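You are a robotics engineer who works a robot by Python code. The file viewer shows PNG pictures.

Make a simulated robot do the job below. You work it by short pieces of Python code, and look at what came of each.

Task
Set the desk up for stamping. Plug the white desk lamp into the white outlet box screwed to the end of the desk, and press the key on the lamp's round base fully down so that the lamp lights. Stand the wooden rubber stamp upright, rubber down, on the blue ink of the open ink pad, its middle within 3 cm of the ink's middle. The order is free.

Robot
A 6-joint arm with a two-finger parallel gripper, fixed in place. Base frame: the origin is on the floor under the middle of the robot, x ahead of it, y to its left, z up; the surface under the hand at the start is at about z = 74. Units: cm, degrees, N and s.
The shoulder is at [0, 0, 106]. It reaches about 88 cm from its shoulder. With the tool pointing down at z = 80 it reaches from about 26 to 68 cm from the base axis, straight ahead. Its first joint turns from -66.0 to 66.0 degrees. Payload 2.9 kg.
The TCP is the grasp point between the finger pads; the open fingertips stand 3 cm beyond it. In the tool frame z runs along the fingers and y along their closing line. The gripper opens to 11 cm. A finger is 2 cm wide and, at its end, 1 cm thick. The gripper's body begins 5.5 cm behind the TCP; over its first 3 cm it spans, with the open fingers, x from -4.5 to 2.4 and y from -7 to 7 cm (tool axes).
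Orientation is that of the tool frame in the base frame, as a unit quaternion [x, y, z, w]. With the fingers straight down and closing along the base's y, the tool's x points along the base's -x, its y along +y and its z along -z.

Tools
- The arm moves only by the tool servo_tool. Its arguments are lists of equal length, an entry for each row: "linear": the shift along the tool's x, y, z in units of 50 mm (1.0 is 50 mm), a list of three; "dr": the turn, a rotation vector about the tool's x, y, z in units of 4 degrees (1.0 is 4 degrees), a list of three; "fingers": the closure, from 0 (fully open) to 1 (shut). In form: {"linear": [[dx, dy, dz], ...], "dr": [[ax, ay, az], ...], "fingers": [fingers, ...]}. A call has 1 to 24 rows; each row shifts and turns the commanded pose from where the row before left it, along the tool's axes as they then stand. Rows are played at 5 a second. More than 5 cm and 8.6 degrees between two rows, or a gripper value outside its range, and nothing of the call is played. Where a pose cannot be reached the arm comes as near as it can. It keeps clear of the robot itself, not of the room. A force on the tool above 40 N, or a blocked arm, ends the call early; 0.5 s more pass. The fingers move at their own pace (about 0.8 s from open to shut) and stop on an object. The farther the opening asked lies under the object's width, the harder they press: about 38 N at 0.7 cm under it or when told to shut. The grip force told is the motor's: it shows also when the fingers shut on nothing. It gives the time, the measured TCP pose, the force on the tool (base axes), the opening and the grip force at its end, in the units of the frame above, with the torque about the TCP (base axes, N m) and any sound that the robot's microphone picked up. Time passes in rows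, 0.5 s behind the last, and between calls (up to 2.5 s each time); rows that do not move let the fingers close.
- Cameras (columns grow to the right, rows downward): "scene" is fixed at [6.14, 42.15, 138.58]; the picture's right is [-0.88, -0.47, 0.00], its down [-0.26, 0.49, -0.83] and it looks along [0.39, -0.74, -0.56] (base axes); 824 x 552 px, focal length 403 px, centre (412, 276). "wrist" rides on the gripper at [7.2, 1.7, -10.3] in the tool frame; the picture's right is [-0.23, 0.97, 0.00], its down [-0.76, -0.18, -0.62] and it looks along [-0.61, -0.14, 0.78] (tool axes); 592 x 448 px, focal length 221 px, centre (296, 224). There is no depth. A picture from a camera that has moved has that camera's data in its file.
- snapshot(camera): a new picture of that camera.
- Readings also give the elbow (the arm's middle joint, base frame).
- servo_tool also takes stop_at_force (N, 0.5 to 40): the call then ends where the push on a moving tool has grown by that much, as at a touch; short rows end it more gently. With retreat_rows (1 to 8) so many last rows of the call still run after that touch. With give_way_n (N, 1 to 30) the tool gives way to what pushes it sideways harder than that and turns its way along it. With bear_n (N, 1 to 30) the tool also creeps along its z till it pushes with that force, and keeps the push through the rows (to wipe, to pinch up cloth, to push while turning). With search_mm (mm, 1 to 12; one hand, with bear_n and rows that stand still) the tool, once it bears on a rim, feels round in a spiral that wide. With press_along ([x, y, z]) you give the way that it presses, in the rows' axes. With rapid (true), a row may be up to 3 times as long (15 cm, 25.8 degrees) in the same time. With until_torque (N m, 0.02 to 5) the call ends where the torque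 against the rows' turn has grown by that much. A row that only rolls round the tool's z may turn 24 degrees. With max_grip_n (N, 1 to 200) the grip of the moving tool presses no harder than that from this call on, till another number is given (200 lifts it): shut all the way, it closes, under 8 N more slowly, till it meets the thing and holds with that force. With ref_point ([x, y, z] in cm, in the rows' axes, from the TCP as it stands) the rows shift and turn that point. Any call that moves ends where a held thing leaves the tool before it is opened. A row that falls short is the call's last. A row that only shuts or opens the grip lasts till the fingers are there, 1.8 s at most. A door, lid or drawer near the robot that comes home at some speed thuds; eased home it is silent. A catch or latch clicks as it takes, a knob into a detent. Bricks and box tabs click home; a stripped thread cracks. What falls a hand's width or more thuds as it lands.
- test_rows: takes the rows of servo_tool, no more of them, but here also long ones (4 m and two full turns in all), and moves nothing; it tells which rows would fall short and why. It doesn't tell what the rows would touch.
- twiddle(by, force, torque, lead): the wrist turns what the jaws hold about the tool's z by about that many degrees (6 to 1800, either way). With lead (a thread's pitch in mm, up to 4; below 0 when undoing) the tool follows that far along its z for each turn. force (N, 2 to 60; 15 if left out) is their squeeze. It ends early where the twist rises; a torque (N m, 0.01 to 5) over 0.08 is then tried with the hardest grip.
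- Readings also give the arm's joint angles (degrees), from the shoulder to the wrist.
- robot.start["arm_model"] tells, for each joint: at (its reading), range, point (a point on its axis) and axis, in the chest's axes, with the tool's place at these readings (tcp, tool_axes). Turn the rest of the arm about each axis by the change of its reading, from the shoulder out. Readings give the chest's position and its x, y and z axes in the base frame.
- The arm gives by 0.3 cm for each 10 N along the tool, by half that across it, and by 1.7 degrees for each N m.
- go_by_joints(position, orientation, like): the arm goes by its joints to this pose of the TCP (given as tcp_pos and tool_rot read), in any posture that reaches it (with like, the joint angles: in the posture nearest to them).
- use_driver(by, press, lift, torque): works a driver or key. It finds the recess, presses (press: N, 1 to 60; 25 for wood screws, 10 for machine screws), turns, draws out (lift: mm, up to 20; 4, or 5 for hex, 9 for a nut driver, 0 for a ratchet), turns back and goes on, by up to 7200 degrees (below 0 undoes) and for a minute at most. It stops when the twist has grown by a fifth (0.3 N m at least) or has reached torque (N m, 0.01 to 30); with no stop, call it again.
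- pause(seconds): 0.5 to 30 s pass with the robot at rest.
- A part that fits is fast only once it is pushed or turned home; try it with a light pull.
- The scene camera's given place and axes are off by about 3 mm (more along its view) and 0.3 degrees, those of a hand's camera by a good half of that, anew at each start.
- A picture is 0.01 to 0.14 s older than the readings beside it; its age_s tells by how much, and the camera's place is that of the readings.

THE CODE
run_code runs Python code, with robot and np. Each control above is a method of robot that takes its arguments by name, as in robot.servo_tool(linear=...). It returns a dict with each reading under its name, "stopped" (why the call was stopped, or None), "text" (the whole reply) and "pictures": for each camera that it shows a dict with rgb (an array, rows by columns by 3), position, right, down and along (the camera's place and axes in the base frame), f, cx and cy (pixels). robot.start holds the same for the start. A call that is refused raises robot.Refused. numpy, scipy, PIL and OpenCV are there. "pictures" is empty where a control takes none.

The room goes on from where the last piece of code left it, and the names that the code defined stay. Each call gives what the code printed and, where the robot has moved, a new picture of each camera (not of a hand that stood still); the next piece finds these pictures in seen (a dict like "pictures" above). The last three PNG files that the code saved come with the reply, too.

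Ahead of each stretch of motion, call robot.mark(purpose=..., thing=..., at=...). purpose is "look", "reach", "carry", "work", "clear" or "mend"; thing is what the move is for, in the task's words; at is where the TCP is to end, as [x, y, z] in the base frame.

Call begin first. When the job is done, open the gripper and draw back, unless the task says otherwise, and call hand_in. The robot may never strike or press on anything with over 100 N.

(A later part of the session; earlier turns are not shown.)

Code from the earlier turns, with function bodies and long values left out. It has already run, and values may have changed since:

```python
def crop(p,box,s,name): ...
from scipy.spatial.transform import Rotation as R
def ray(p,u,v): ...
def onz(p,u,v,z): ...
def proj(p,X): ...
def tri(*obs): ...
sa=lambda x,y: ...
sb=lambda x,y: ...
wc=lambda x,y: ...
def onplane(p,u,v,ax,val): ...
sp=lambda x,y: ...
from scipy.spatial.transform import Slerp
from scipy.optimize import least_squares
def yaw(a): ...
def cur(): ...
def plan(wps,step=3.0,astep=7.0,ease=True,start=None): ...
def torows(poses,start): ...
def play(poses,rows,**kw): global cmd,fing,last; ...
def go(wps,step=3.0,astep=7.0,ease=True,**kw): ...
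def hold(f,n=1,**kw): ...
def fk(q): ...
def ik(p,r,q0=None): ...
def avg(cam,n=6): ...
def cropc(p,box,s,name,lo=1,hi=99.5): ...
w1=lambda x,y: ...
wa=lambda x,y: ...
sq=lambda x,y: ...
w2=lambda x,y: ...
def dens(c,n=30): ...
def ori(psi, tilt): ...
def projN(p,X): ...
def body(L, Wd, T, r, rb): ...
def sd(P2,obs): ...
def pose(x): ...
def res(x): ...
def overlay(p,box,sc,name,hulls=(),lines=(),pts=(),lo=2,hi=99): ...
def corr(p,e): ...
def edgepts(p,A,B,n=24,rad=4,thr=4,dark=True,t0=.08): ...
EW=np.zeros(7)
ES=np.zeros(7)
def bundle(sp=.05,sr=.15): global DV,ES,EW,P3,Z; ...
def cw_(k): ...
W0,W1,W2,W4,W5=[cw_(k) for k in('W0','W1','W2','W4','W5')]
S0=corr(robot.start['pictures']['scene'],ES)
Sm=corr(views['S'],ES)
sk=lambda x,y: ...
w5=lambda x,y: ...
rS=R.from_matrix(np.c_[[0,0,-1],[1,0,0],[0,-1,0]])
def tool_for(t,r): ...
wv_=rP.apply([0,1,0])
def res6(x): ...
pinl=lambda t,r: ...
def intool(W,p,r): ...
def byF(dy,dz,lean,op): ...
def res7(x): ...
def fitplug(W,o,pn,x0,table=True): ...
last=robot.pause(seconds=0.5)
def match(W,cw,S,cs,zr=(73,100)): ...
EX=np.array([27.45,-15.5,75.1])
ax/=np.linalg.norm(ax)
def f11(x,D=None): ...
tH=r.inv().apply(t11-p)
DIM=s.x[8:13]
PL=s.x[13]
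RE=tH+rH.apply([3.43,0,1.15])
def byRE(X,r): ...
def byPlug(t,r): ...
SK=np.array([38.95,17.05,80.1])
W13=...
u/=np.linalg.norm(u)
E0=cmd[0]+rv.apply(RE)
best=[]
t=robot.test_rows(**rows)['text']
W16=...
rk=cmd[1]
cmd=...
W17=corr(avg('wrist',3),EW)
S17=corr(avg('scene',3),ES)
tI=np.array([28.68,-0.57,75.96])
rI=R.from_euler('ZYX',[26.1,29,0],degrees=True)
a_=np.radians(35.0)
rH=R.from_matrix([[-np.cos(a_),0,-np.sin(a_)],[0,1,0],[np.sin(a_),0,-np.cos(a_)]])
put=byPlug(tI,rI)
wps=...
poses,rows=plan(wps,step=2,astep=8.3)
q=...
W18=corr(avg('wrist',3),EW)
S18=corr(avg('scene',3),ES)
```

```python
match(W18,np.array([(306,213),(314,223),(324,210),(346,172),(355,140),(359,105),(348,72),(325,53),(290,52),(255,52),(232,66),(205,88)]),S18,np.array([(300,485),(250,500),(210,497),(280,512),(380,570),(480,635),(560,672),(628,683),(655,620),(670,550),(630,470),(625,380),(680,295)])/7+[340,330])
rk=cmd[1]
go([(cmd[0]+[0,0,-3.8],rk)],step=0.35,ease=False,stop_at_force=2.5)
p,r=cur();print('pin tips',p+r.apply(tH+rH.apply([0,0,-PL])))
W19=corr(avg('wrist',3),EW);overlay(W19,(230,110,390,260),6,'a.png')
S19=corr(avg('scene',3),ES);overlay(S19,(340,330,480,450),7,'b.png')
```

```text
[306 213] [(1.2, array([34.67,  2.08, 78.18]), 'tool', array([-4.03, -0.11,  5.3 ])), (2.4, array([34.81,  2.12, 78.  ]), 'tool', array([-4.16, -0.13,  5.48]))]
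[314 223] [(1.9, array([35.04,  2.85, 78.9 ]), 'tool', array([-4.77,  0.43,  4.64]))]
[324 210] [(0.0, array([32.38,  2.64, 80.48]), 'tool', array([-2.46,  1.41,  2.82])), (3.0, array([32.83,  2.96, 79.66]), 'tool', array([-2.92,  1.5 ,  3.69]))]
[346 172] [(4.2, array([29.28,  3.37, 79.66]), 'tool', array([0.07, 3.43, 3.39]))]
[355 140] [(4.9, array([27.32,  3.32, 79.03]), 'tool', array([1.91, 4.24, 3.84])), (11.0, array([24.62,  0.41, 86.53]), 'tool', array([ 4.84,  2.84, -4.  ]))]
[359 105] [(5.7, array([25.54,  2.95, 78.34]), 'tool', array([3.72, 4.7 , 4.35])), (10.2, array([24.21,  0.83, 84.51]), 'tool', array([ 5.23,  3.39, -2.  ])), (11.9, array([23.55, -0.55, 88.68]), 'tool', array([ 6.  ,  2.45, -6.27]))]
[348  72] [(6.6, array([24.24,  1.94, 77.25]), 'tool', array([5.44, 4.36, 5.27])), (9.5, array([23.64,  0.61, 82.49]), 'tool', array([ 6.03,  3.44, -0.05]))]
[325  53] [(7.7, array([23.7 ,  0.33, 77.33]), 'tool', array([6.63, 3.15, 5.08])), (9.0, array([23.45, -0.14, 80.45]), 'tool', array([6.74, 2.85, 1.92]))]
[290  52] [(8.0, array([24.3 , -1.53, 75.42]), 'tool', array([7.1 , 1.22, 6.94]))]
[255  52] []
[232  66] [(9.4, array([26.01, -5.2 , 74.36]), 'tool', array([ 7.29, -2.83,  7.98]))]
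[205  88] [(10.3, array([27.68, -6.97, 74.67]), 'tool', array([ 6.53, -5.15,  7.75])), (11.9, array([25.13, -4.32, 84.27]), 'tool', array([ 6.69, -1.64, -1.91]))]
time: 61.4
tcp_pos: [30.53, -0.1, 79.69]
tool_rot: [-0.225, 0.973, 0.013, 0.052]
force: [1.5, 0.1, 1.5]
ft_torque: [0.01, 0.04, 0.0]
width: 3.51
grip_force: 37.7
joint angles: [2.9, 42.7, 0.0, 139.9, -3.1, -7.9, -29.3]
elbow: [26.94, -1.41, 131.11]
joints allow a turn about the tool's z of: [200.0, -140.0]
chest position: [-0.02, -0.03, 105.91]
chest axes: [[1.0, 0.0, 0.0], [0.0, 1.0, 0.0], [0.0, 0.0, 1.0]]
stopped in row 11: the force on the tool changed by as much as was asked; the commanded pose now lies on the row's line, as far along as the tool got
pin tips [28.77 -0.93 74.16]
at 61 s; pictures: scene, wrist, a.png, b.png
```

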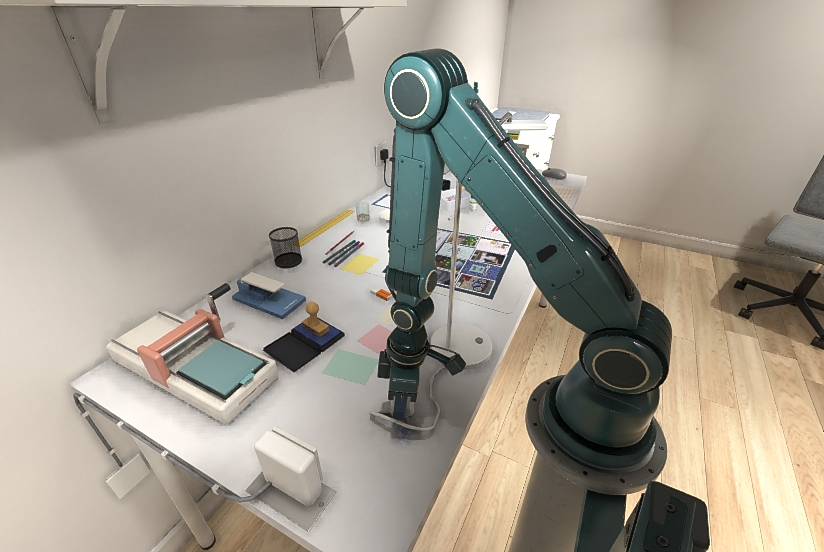

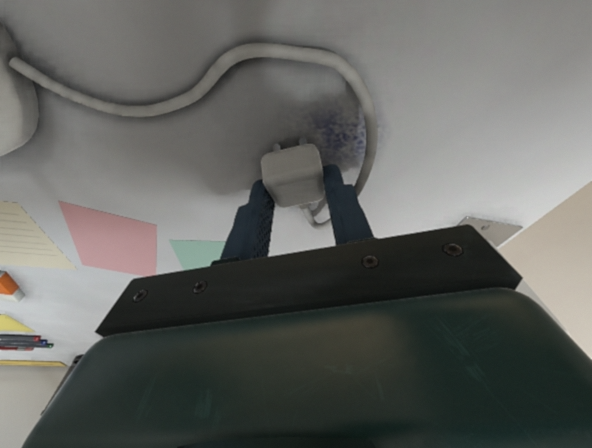

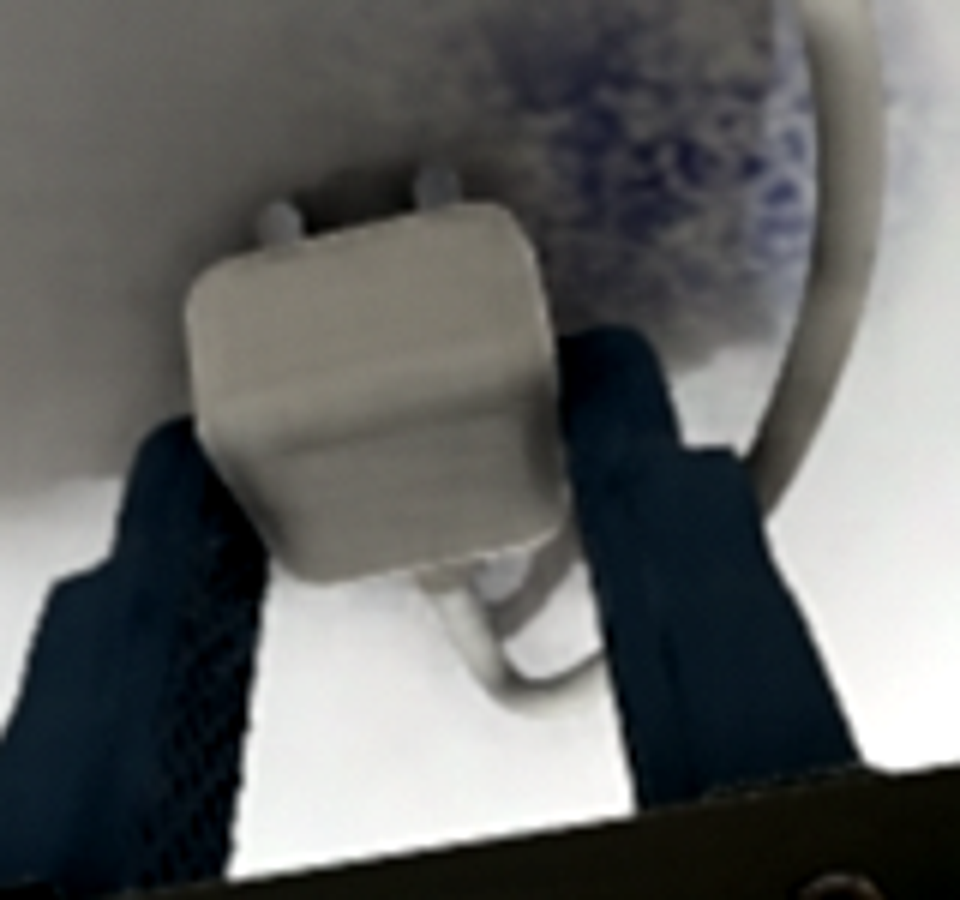

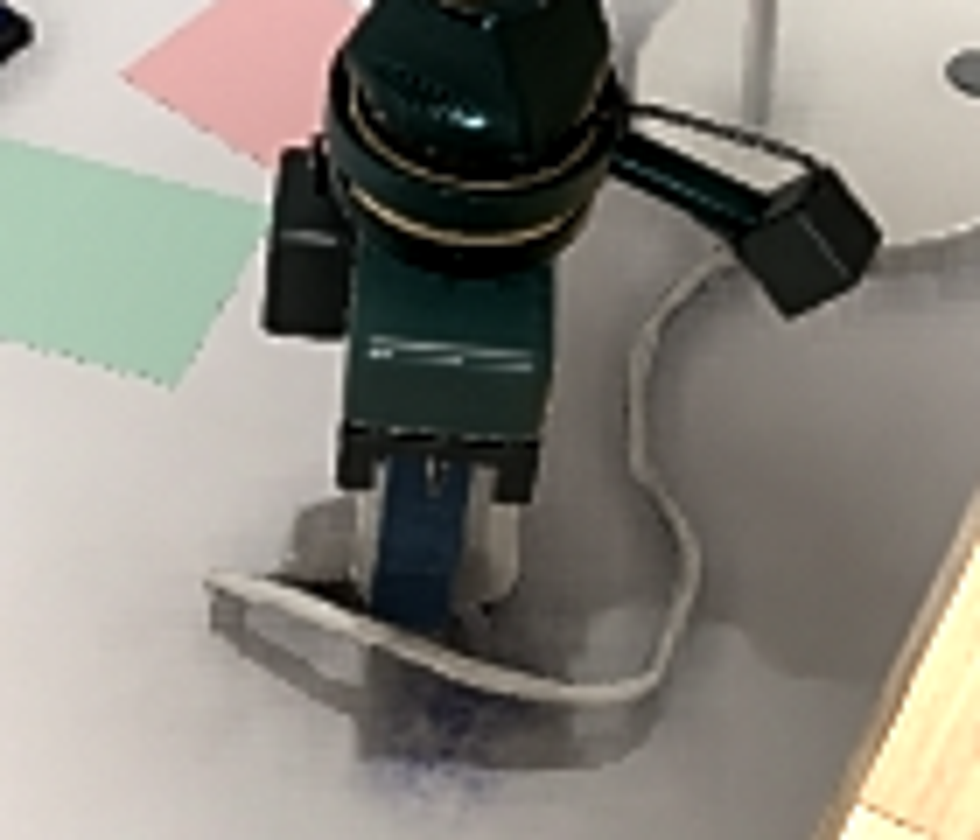

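```python
cmd=[np.array([30.51,0.02,79.69]),rk]
robot.mark(purpose='clear',thing="white desk lamp's plug",at=[30.0,-0.3,84.5])
hold(1-4.8/11,1)
W20=corr(avg('wrist',3),EW);overlay(W20,(230,110,390,260),6,'a.png')
S20=corr(avg('scene',3),ES);overlay(S20,(340,330,480,450),7,'b.png')
```

```text
time: 62.2
tcp_pos: [30.52, -0.1, 79.69]
tool_rot: [-0.225, 0.973, 0.014, 0.052]
force: [-0.5, 0.1, -0.1]
mean force: [0.46, 0.11, 0.22]
ft_torque: [0.02, -0.04, -0.02]
width: 4.8
grip_force: 0.6
joint angles: [2.9, 42.7, 0.0, 139.9, -3.1, -7.9, -29.3]
elbow: [26.94, -1.41, 131.11]
joints allow a turn about the tool's z of: [200.0, -140.0]
chest position: [-0.02, -0.03, 105.91]
chest axes: [[1.0, 0.0, 0.0], [0.0, 1.0, 0.0], [0.0, 0.0, 1.0]]
at 62 s; pictures: scene, wrist, a.png, b.png
```

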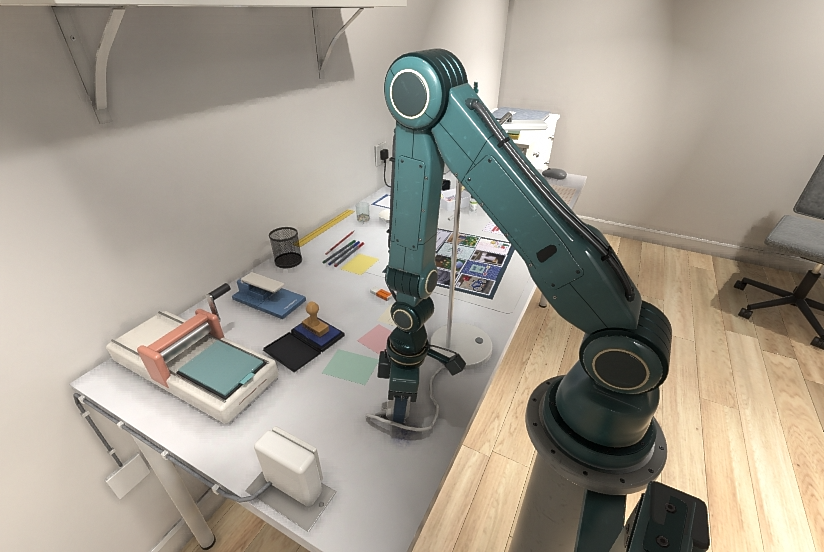

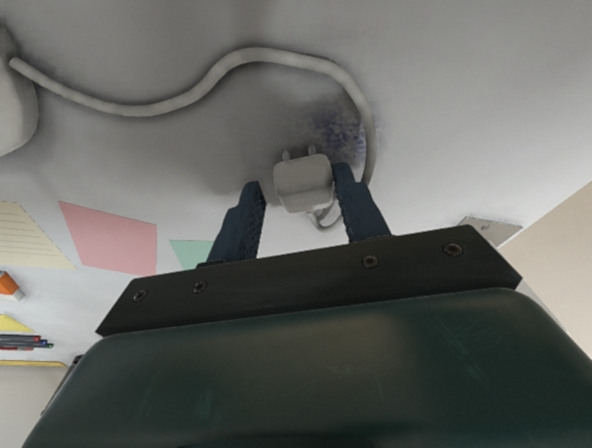

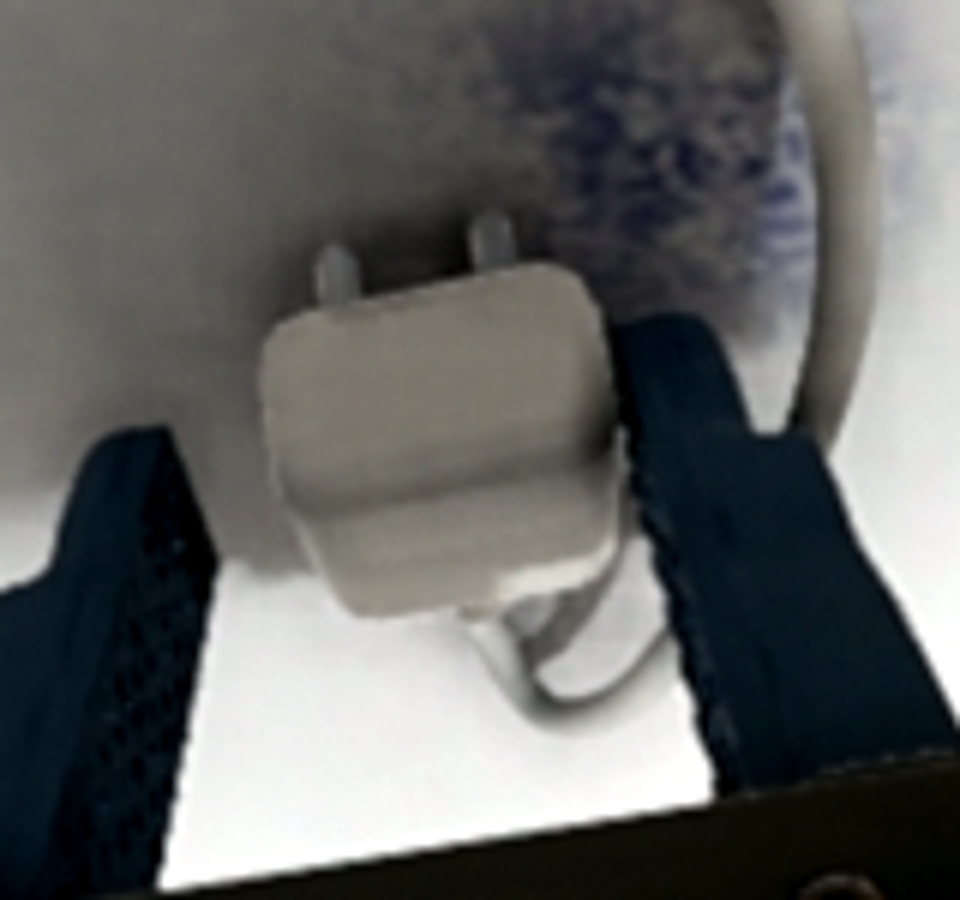

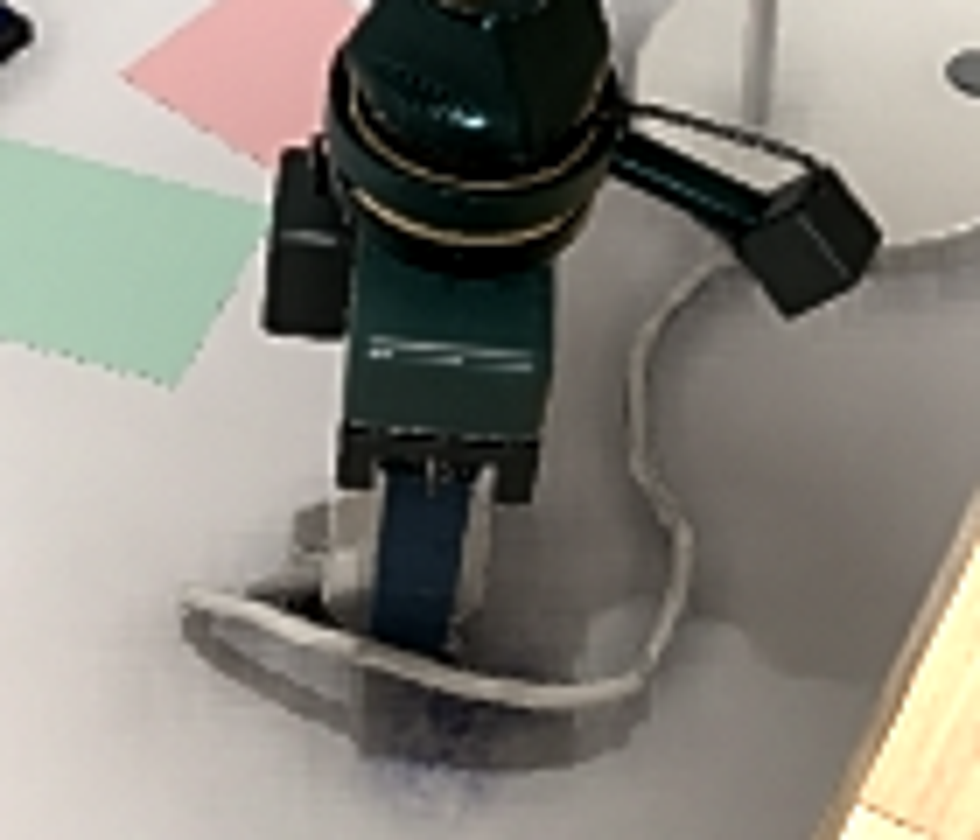

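```python
poses,rows=plan([(cmd[0]+wv_*0.5+[0,0,1.3],rk),(cmd[0]+wv_*0.6+[0,0,3.6],rk)],step=0.7)
play(poses,rows)
W21=corr(avg('wrist',3),EW);overlay(W21,(250,110,390,230),8,'a.png')
S21=corr(avg('scene',3),ES);overlay(S21,(350,380,450,450),10,'b.png')
```

```text
time: 64.1
tcp_pos: [30.03, 0.47, 83.26]
tool_rot: [-0.226, 0.973, 0.012, 0.053]
force: [-0.7, 0.6, 0.5]
ft_torque: [0.01, -0.02, 0.04]
width: 4.8
grip_force: 0.1
joint angles: [1.7, 35.2, 0.0, 141.6, -3.0, -2.2, -27.8]
elbow: [23.19, -0.66, 134.65]
joints allow a turn about the tool's z of: [200.0, -140.0]
chest position: [-0.02, -0.03, 105.91]
chest axes: [[1.0, 0.0, 0.0], [0.0, 1.0, 0.0], [0.0, 0.0, 1.0]]
at 64 s; pictures: scene, wrist, a.png, b.png
```

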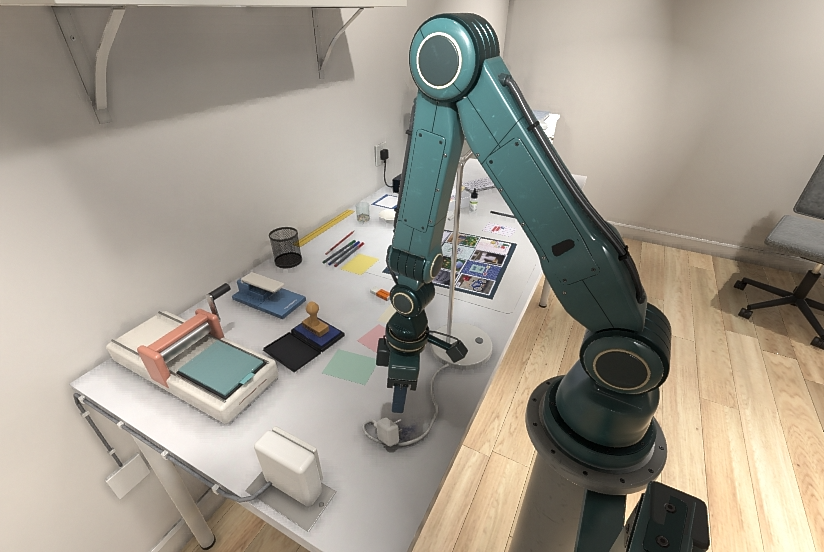

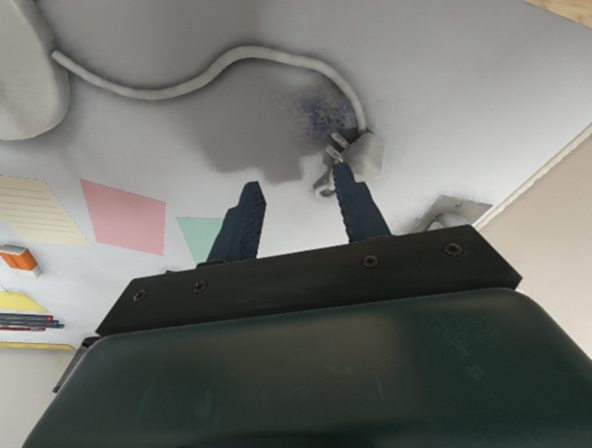

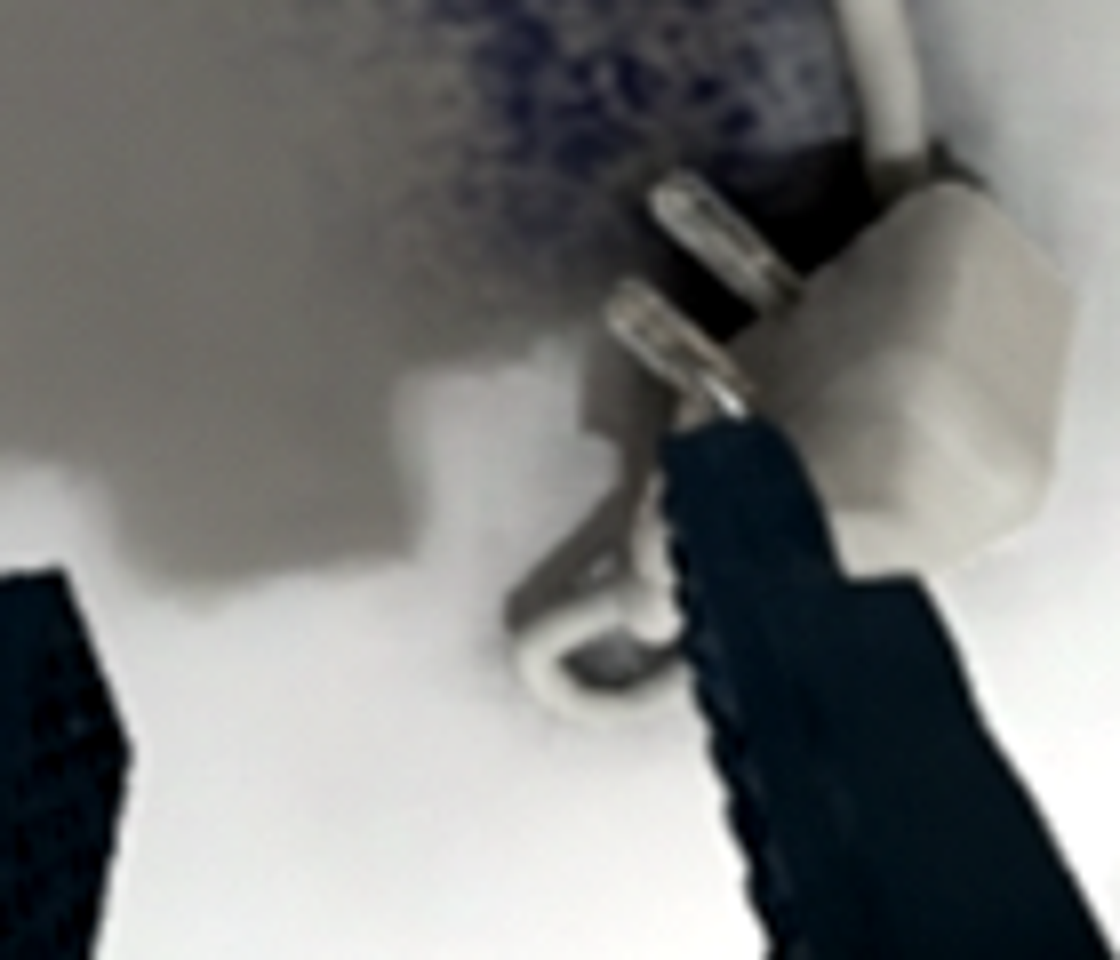

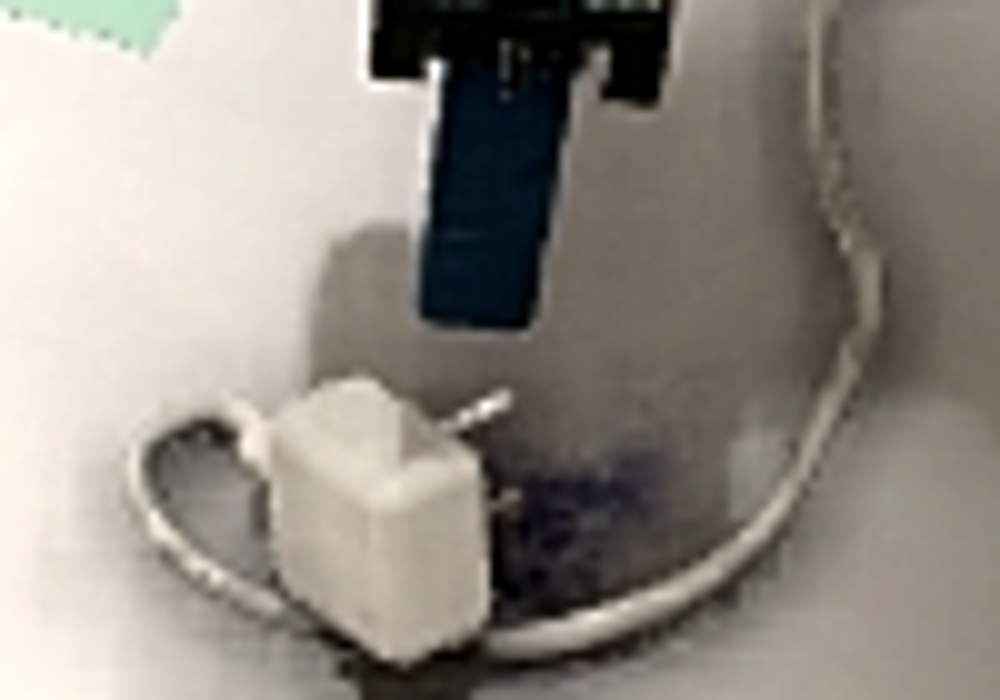

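```python
o21=np.array([(690,385),(740,330),(830,262),(900,205),(945,180),(990,200),(1040,250),(1075,295),(1065,400),(1042,510),(1000,545),(930,575)])/8+[250,110]
pins21=np.array([(630,305),(677,197)])/8+[250,110]
os21=np.array([(270,430),(310,392),(360,378),(420,410),(475,445),(488,540),(490,615),(450,645),(400,666),(340,630),(280,585),(272,510)])/10+[350,380]
ps21=np.array([(500,403),(510,500)])/10+[350,380]
def f21(x):
    t,r=pose(x);B=t+r.apply(body(*DIM));tips=t+r.apply([[0,-.95,-PL+.2],[0,.95,-PL+.2]])
    return np.r_[sd(projN(W21,B),o21),(projN(W21,tips)-pins21).ravel(),sd(projN(S21,B)+x[6:8],os21),(projN(S21,tips)+x[6:8]-ps21).ravel(),x[6:8]/1]
s=min([least_squares(f21,np.r_[30.5,3,76,a,10,-80,0,0]) for a in(-40,-10,20)],key=lambda s:s.cost);print(s.x,s.cost,np.abs(s.fun).max())
t21,r21=pose(s.x);print(r21.as_matrix());B=t21+r21.apply(body(*DIM));print(B.min(0),B.max(0))
overlay(W21,(250,110,390,230),8,'a.png',[B],pinl(t21,r21),[t21+r21.apply([3.43,0,1.15])]);overlay(S21,(350,380,450,450),10,'b.png',[B],pinl(t21,r21),[t21+r21.apply([3.43,0,1.15])])
match(W21,np.array([(327,187),(318,191),(324,198),(362,130),(357,105),(344,82),(320,65),(290,58),(250,52),(228,58),(200,82)]),S21,np.array([(250,435),(215,405),(150,440),(135,490),(190,570),(280,610),(500,645),(620,620),(740,550),(800,480),(850,370),(870,280),(830,200),(815,50)])/10+[350,380],(73,80))
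```

```text
[ 29.32   4.84  76.53 -22.2   21.52 -80.77  -0.59  -0.56] 4.213134278744875 1.3016204065066148
[[ 0.86 -0.27  0.43]
 [-0.35  0.29  0.89]
 [-0.37 -0.92  0.15]]
[27.28  3.76 74.38] [32.06  7.54 78.92]
[327 187] [(0.0, array([33.26,  4.43, 75.37]), 'tool', array([-3.76,  2.13,  8.34]))]
[318 191] [(0.7, array([34.21,  3.89, 74.81]), 'tool', array([-4.31,  1.23,  8.97]))]
[324 198] [(1.6, array([34.77,  4.67, 75.04]), 'tool', array([-5.18,  1.69,  8.83]))]
[362 130] [(5.9, array([27.67,  5.68, 74.73]), 'tool', array([0.75, 5.72, 8.49]))]
[357 105] [(6.9, array([25.97,  4.45, 74.87]), 'tool', array([2.79, 5.37, 8.13]))]
[344  82] [(7.7, array([24.73,  2.85, 75.23]), 'tool', array([4.56, 4.48, 7.58]))]
[320  65] [(8.7, array([24.16,  0.94, 75.23]), 'tool', array([5.9 , 3.01, 7.43]))]
[290  58] [(9.5, array([24.26, -1.06, 74.98]), 'tool', array([6.72, 1.18, 7.59])), (11.1, array([23.69, -1.21, 79.32]), 'tool', array([6.82, 1.29, 3.22]))]
[250  52] []
[228  58] [(11.1, array([25.33, -5.18, 73.95]), 'tool', array([ 7.68, -2.99,  8.53]))]
[200  82] [(12.3, array([27.08, -7.01, 74.42]), 'tool', array([ 6.86, -5.41,  8.14]))]
at 64 s; pictures: a.png, b.png
```

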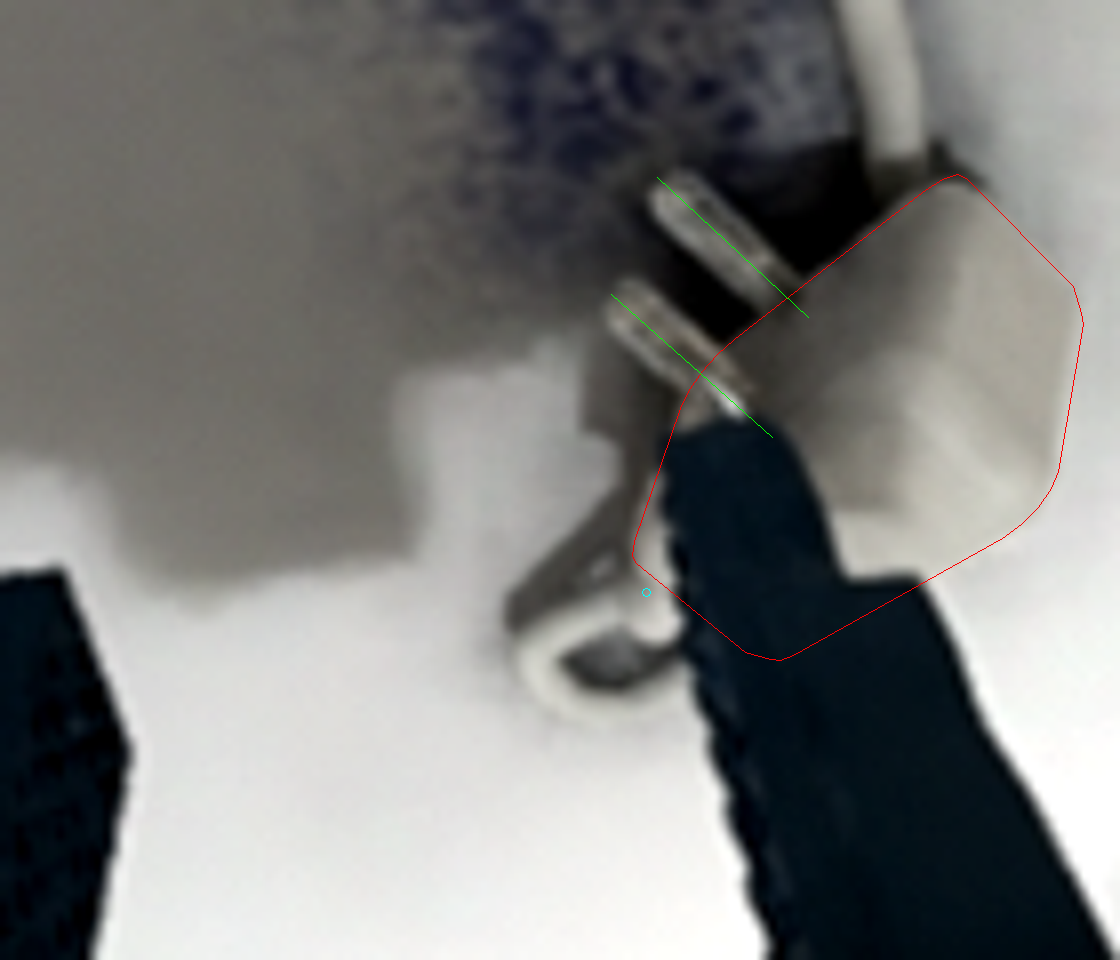

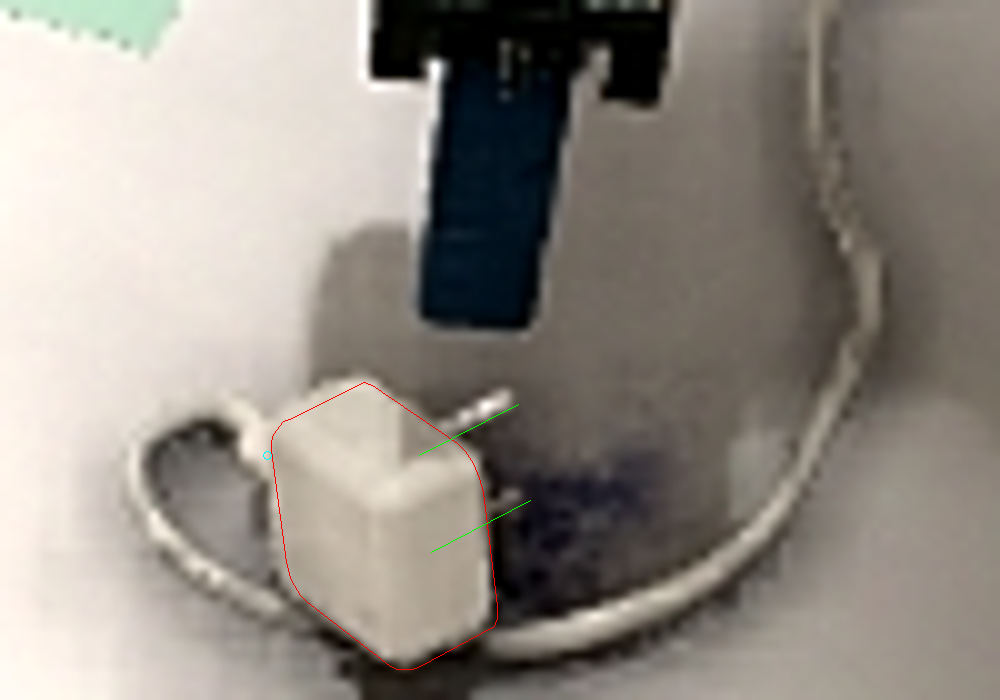

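```python
def sT(pos,q): return intool(S0,np.array(pos),R.from_quat(q))
CAM,_=tri((sT([35.67,-28.86,116.35],[0,1,0,0]),492.5,88.5),(sT([34.29,2.82,90.92],[-0.218,0.976,-0.004,-0.002]),419,308.5),(sT([38.61,8.98,81.06],[0.651,0.606,0.33,-0.316]),332.5,334),(sT([36.3,12.03,94.71],[0.808,0.588,-0.002,-0.002]),243,331),(sT([30.55,0.17,83.04],[-0.226,0.973,0.012,0.049]),455.3,349.3));print(CAM,_)
th=np.radians(39.5);e_=np.array([np.cos(th),-np.sin(th),0]);d_=np.array([np.sin(th),np.cos(th),0]);p_=np.array([0,0,-1.])
def diag(a,dK=0.4,m=0.18):
    a=np.radians(a);t=np.cos(a)*p_+np.sin(a)*d_;x=-np.sin(a)*p_+np.cos(a)*d_;r=R.from_matrix(np.c_[x,np.cross(t,x),t])
    K=-m*p_+dK*d_;return K-r.apply([-1,0,3.1]),r
def boxd(X):
    lo=np.array([34.6,17.0,74]);hi=np.array([43.4,22.2,85.2]);return np.linalg.norm(np.maximum(0,np.maximum(lo-X,X-hi)),axis=-1)
gb=np.array([[x,y,z] for x in np.linspace(-4.5,2.4,8) for y in np.linspace(-7,7,15) for z in(-5.5,-7,-8.5)]+[[x,y,z] for x in np.linspace(-6,3,8) for y in np.linspace(-6,6,13) for z in(-9,-11,-13,-15)])
for a in(55,60,65,70,75):
    tg,rg=diag(a);G=(t21+r21.apply(tg),r21*rg);q,e=ik(*G,[-25,40,0,130,20,10,140])
    print(a,'grasp',G[0],q,round(e,2),'cam',G[0]+G[1].apply(CAM),boxd(G[0]+G[1].apply(CAM)).round(1),boxd(G[0]+G[1].apply(gb)).min().round(1))
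    for dy in(-4,0):
        I=(SK+[0,dy,0]+rS.apply(tg),rS*rg);q,e=ik(*I,[0,50,0,140,-20,-50,-110]);print('    ins',I[0],q,round(e,2),boxd(I[0]+I[1].apply(gb)).min().round(1),(I[0]+I[1].apply(gb))[:,2].min().round(1),'cam',I[0]+I[1].apply(CAM))
```

```text
[  8.09   1.94 -11.38] [0.11, 0.16, 0.16, 0.24, 0.11]
55 grasp [29.98  7.32 78.42] [-35.64  52.05   0.   126.93  27.07  16.88 153.71] 0.0 cam [35.66 18.19 85.37] 0.2 3.8
    ins [37.74 10.27 81.1 ] [  16.1    68.75    0.    140.92  -72.37  -40.35 -168.73] 0.0 6.5 77.7 cam [32.89 -2.88 82.58]
    ins [37.74 14.27 81.1 ] [   7.09   69.19    0.    140.72  -74.93  -47.92 -165.97] 0.0 3.0 77.7 cam [32.89  1.12 82.58]
60 grasp [29.83  7.16 78.6 ] [-34.29  50.09   0.   130.71  24.9   10.17 153.81] 0.0 cam [34.93 17.62 86.55] 1.3 5.0
    ins [37.57 10.45 81.24] [  12.92   68.57    0.    143.48  -74.16  -48.56 -169.9 ] 0.0 5.8 78.1 cam [31.85 -2.24 83.43]
    ins [37.57 14.45 81.24] [   3.4    68.45    0.    142.74  -75.32  -56.16 -165.06] 0.0 2.6 78.1 cam [31.85  1.76 83.43]
65 grasp [29.68  6.98 78.76] [-32.65  48.45   0.   134.35  22.79   3.2  153.38] 0.0 cam [34.18 16.95 87.65] 2.5 6.0
    ins [37.42 10.65 81.36] [   9.16   68.48    0.    145.52  -76.23  -57.04 -170.56] 0.0 5.1 78.5 cam [30.86 -1.49 84.25]
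    ins [37.42 14.65 81.36] [  -1.02   66.91    0.    144.08  -72.35  -64.52 -159.88] 0.0 2.4 78.5 cam [30.86  2.51 84.25]
70 grasp [29.52  6.79 78.9 ] [-30.66  47.18   0.   137.82  20.64  -4.03 152.33] 0.0 cam [33.4  16.19 88.66] 3.8 7.1
    ins [37.27 10.87 81.48] [   4.77   68.05    0.    146.9   -77.03  -65.7  -169.14] 0.0 4.4 78.8 cam [29.92 -0.62 85.03]
    ins [37.27 14.87 81.48] [  -9.27   60.36    0.    144.23  -44.72  -71.72 -127.22] 0.0 2.1 78.8 cam [29.92  3.38 85.03]
75 grasp [29.37  6.58 79.02] [-28.24  46.33   0.   141.08  18.28 -11.5  150.52] 0.0 cam [32.61 15.33 89.59] 5.1 8.2
    ins [37.15 11.1  81.59] [  -4.     60.58    0.    146.65  -46.16  -73.39 -132.35] 0.0 3.7 79.2 cam [29.05  0.34 85.75]
    ins [37.15 15.1  81.59] [-30.94  56.97   0.   144.04  28.52 -70.28 -43.56] 0.0 1.9 79.2 cam [29.05  4.34 85.75]
at 64 s; pictures: none, as the robot has not moved
```

```python
def rbox(lo,hi,r):
    pts=[];dirs=np.array([[x,y,z] for x in(0,.6,1) for y in(0,.6,1) for z in(0,.6,1) if x+y+z>0]);dirs=dirs/np.linalg.norm(dirs,axis=1)[:,None]
    for s_ in np.array([[x,y,z] for x in(-1,1) for y in(-1,1) for z in(-1,1)]):
        c=np.where(s_>0,hi-r,lo+r);pts+=list(c+dirs*s_*r)
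    return np.array(pts)
ob_s=np.array([(265,123),(205,175),(153,245),(185,360),(220,455),(590,735),(660,670)])/8+[235,415]
ob_13=np.array([(187,38),(200,25),(230,12),(187.5,60),(343,15)],float)
ob_16=np.array([(171,20),(176,70),(184,127),(200,135.5)],float)
ob_5=np.array([(560,297),(800,525),(1035,760),(1030,815),(900,915)])/8+[410,160]
def fb(x):
    B=rbox(np.array([x[0],x[1],73.5]),np.array(x[2:5]),x[5])
    return np.r_[sd(projN(Sm,B),ob_s[:5]),sd(projN(W13,B),ob_13),sd(projN(W16,B),ob_16),sd(projN(W5,B),ob_5),(x[1]-18)/.3,(x[5]-.8)/.2]
s=least_squares(fb,[34.6,18,43.4,22,85,.8]);print(s.x,np.abs(s.fun).max());BX=s.x
def boxd(X):
    lo=np.array([BX[0],BX[1],70])+BX[5];hi=BX[2:5]-BX[5]
    d1=np.linalg.norm(np.maximum(0,np.maximum(lo-X,X-hi)),axis=-1)-BX[5]
    d2=np.linalg.norm(np.maximum(0,np.maximum(np.array([34.75,17,75.8])-X,X-np.array([43.2,18,84.3]))),axis=-1)
    return np.minimum(d1,d2)
MC=np.array([[-0.23,0.97,0],[-0.76,-0.18,-0.62],[-0.61,-0.14,0.78]])
cube=CAM+np.array([[x,y,z] for x in(-1,0,1) for y in(-1,0,1) for z in(-1,0,1)])*1.25@MC
overlay(S18,(425,325,475,370),18,'a.png',[np.array([30.55,0.17,83.04])+R.from_quat([-0.226,0.973,0.012,0.049]).apply(cube)])
def diag(a,th,dK=0.4,m=0.18):
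    th=np.radians(th);d_=np.array([np.sin(th),np.cos(th),0])
    a=np.radians(a);t=np.cos(a)*p_+np.sin(a)*d_;x=-np.sin(a)*p_+np.cos(a)*d_;r=R.from_matrix(np.c_[x,np.cross(t,x),t])
    K=-m*p_+dK*d_;return K-r.apply([-1,0,3.1]),r
for th in(35,40,45,50):
  for a in(58,62,66):
    tg,rg=diag(a,th);G=(t21+r21.apply(tg),r21*rg);q,e=ik(*G,[-25,40,0,130,20,10,140])
    o=[]
    for dy in(-3,0):
        I=(SK+[0,dy,0]+rS.apply(tg),rS*rg);q2,e2=ik(*I,[0,50,0,140,-50,-50,-130]);o+=[q2[[0,3,4,5,6]].round(0),round(e2,2)]
    print(th,a,q[[0,3,4,5,6]].round(0),round(e,2),'cam',boxd(G[0]+G[1].apply(cube)).min().round(1),*o)
```

```text
[34.21 18.07 43.87 21.55 84.7   0.97] 1.984841264231207
35 58 [-32. 128.  23.  15. 149.] 0.0 cam 0.0 [  12.  141.  -76.  -47. -172.] 1.44 [   5.  141.  -80.  -53. -172.] 1.17
35 62 [-31. 131.  21.  10. 149.] 0.0 cam 0.7 [   9.  143.  -78.  -54. -172.] 1.57 [   2.  143.  -81.  -60. -172.] 1.24
35 66 [-29. 134.  19.   5. 148.] 0.0 cam 1.7 [   5.  144.  -79.  -61. -172.] 1.62 [  -2.  144.  -83.  -67. -172.] 1.22
40 58 [-35. 129.  26.  13. 154.] 0.0 cam -0.0 [  12.  142.  -73.  -47. -167.] 0.0 [   5.  142.  -74.  -53. -164.] 0.0
40 62 [-34. 132.  24.   7. 154.] 0.0 cam 0.9 [   9.  144.  -74.  -54. -167.] 0.0 [   2.  143.  -72.  -59. -161.] 0.0
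40 66 [-33. 135.  23.   1. 154.] 0.0 cam 1.9 [   6.  145.  -74.  -60. -165.] 0.0 [  -2.  144.  -66.  -66. -153.] 0.0
45 58 [-38. 130.  29.  10. 160.] 0.0 cam 0.0 [  10.  141.  -61.  -44. -151.] 0.0 [   3.  141.  -60.  -49. -145.] 0.0
45 62 [-37. 133.  28.   5. 160.] 0.0 cam 1.1 [   7.  143.  -58.  -50. -146.] 0.0 [  -1.  142.  -53.  -55. -137.] 0.0
45 66 [-36. 136.  27.  -1. 160.] 0.0 cam 2.1 [   3.  144.  -51.  -56. -138.] 0.0 [  -6.  143.  -42.  -59. -123.] 0.0
50 58 [-41. 131.  33.   9. 166.] 0.0 cam 0.2 [   9.  140.  -52.  -40. -137.] 0.0 [   2.  140.  -50.  -44. -131.] 0.0
50 62 [-41. 134.  32.   3. 167.] 0.0 cam 1.3 [   5.  141.  -47.  -45. -131.] 0.0 [  -2.  141.  -42.  -48. -122.] 0.0
50 66 [-40. 137.  31.  -3. 167.] 0.0 cam 2.3 [   1.  142.  -39.  -49. -122.] 0.0 [  -7.  141.  -32.  -52. -110.] 0.0
at 64 s; pictures: a.png
```

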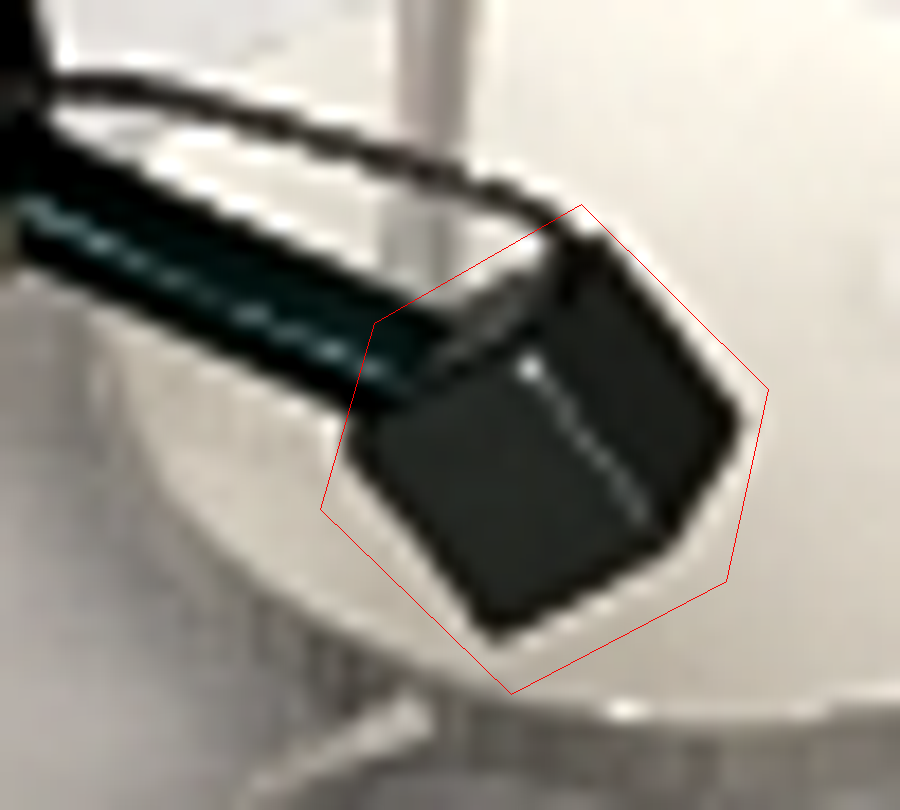

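```python
tg,rg=diag(63,44,0.3);G=(t21+r21.apply(tg),r21*rg);tz=G[1].apply([0,0,1])
robot.mark(purpose='reach',thing="white desk lamp's plug",at=G[0].round(1).tolist())
wps=[((30.2,3.5,85),Slerp([0,1],R.concatenate([cmd[1],G[1]]))(0.5),0.48),(G[0]-3.8*tz,G[1],1-6.2/11)]
poses,rows=plan(wps,step=2,astep=8.3)
q=None;Bp=t21+r21.apply(body(*DIM))
def tipsz(p,r,f):
    o=(1-f)*5.5;return p+r.apply([[x,s_*y,3.1] for x in(-1,1) for s_ in(-1,1) for y in(o,o+1)])
for p,r,f in poses[::2]+poses[-1:]:
    q,e=ik(p,r,q);print(q,round(e,2),boxd(p+r.apply(cube)).min().round(1),tipsz(p,r,f)[:,2].min().round(1),np.linalg.norm(tipsz(p,r,f)[:,None]-Bp,axis=2).min().round(1))
t=robot.test_rows(**rows)['text'];print(t,len(poses))
if 'every row' in t:
    play(poses,rows)
    W22=corr(avg('wrist',4),EW);overlay(W22,(230,100,370,230),7,'a.png',[Bp],pinl(t21,r21))
    S22=corr(avg('scene',3),ES);overlay(S22,(350,380,450,450),10,'b.png',[Bp])
```

```text
[  1.    34.68   0.   141.84  -2.62  -2.7  -23.93] 0.0 22.8 80.3 2.1
[ -0.96  33.32   0.   144.2   -1.27  -7.3   -8.23] 0.0 21.6 80.8 2.3
[ -4.82  32.47   0.   146.41   1.96 -12.11  11.76] 0.0 19.6 81.3 2.9
[-10.26  32.47   0.   147.     6.92 -14.28  33.86] 0.38 17.1 81.4 3.7
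[-16.67  33.17   0.   147.    12.93 -14.51  57.27] 0.55 14.6 81.4 4.1
[-23.19  34.38   0.   147.    18.81 -13.35  80.79] 0.21 12.1 81.2 3.6
[-29.08  36.26   0.   145.67  23.36  -9.53 102.96] 0.0 9.8 80.7 2.4
[-33.78  38.55   0.   142.88  26.07  -3.62 122.97] 0.0 7.8 79.9 1.7
[-37.19  41.03   0.   139.33  27.12   2.95 141.2 ] 0.0 6.1 78.8 1.5
[-39.17  43.27   0.   135.83  26.9    8.66 156.1 ] 0.0 4.6 77.8 2.3
[-39.5   43.79   0.   135.01  26.72   9.92 159.42] 0.0 4.3 77.5 2.6
would fall short: row 9 (row 9: joint 3 at its end (1 is at the shoulder); short by 0.4 cm and 8.0 degrees; another posture of the arm reaches the last pose) 20
at 64 s; pictures: scene, wrist
```

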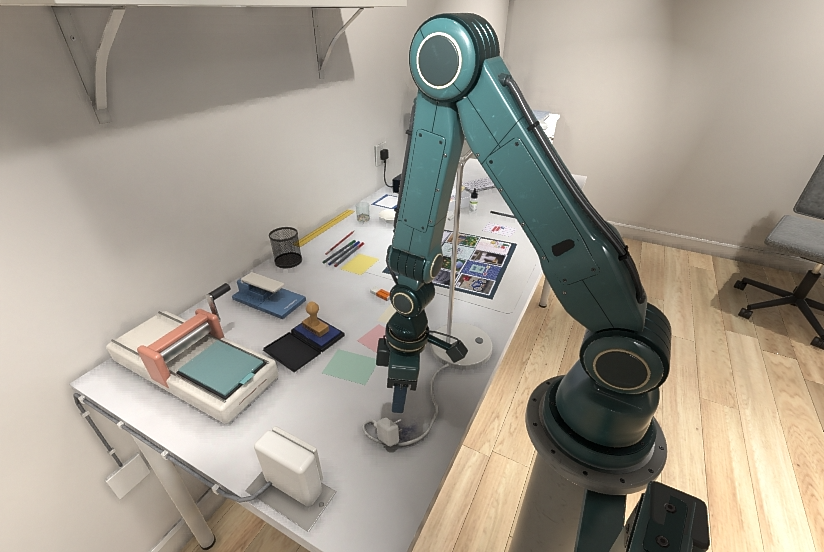

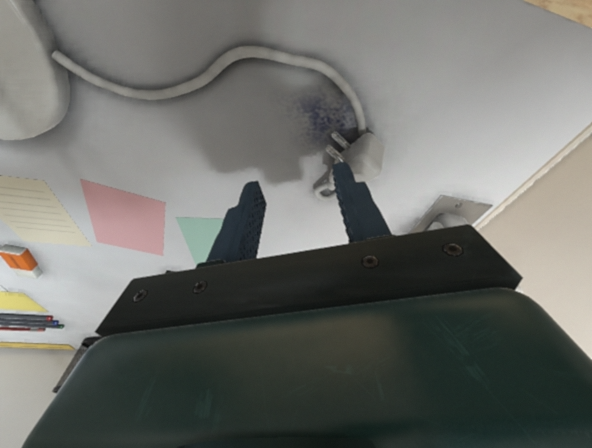

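```python
wps=[((30.5,4.0,85.5),R.from_euler('x',-10,degrees=True)*yaw(-50),0.48),(G[0]-3.8*tz,G[1],1-6.2/11)]
poses,rows=plan(wps,step=2,astep=8.3);q=None
for p,r,f in poses[::2]+poses[-1:]:
    q,e=ik(p,r,q);print(q,round(e,2),boxd(p+r.apply(cube)).min().round(1),tipsz(p,r,f)[:,2].min().round(1),np.linalg.norm(tipsz(p,r,f)[:,None]-Bp,axis=2).min().round(1))
t=robot.test_rows(**rows)['text'];print(t,len(poses))
if 'every row' in t:
    play(poses,rows)
    W22=corr(avg('wrist',4),EW);overlay(W22,(230,100,370,230),7,'a.png',[Bp],pinl(t21,r21))
    S22=corr(avg('scene',3),ES);overlay(S22,(350,380,450,450),10,'b.png',[Bp])
```

```text
[  0.48  34.63   0.   141.34  -2.09  -1.49 -23.42] 0.0 22.7 80.3 2.1
[ -3.09  33.1    0.   141.33   0.9   -0.15  -6.26] 0.0 21.1 81.0 2.4
[ -7.16  32.08   0.   140.66   4.21   2.48  13.12] 0.0 18.9 81.5 2.9
[-10.85  31.79   0.   139.33   7.     6.13  31.89] 0.0 16.4 81.8 3.5
[-13.89  32.1    0.   137.45   8.99  10.48  49.87] 0.0 13.9 81.9 3.9
[-16.53  32.64   0.   136.07  10.45  13.26  67.44] 0.0 11.6 81.9 4.2
[-20.91  33.2    0.   137.62  13.6    9.39  86.74] 0.0 9.9 82.0 3.6
[-26.13  34.98   0.   138.4   17.51   6.87 107.09] 0.0 8.4 81.1 2.8
[-31.65  37.84   0.   138.08  21.57   6.36 127.88] 0.0 6.9 79.9 2.0
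[-36.86  41.49   0.   136.49  25.11   8.05 148.22] 0.0 5.3 78.4 2.2
[-39.5   43.79   0.   135.01  26.72   9.92 159.42] 0.0 4.3 77.5 2.6
[-39.5   43.79   0.   135.01  26.72   9.92 159.42] 0.0 4.3 77.5 2.6
every row is in reach 21
time: 69.0
tcp_pos: [28.89, 8.67, 82.2]
tool_rot: [0.851, 0.466, -0.034, 0.238]
force: [0.1, -0.3, 0.0]
ft_torque: [-0.01, 0.0, -0.01]
width: 6.22
grip_force: 0.0
joint angles: [-39.4, 43.7, 0.0, 135.6, 26.6, 9.3, 159.7]
elbow: [21.23, 17.07, 130.59]
joints allow a turn about the tool's z of: [10.0, -330.0]
chest position: [-0.02, -0.03, 105.91]
chest axes: [[1.0, 0.0, 0.0], [0.0, 1.0, 0.0], [0.0, 0.0, 1.0]]
at 69 s; pictures: scene, wrist, a.png, b.png
```

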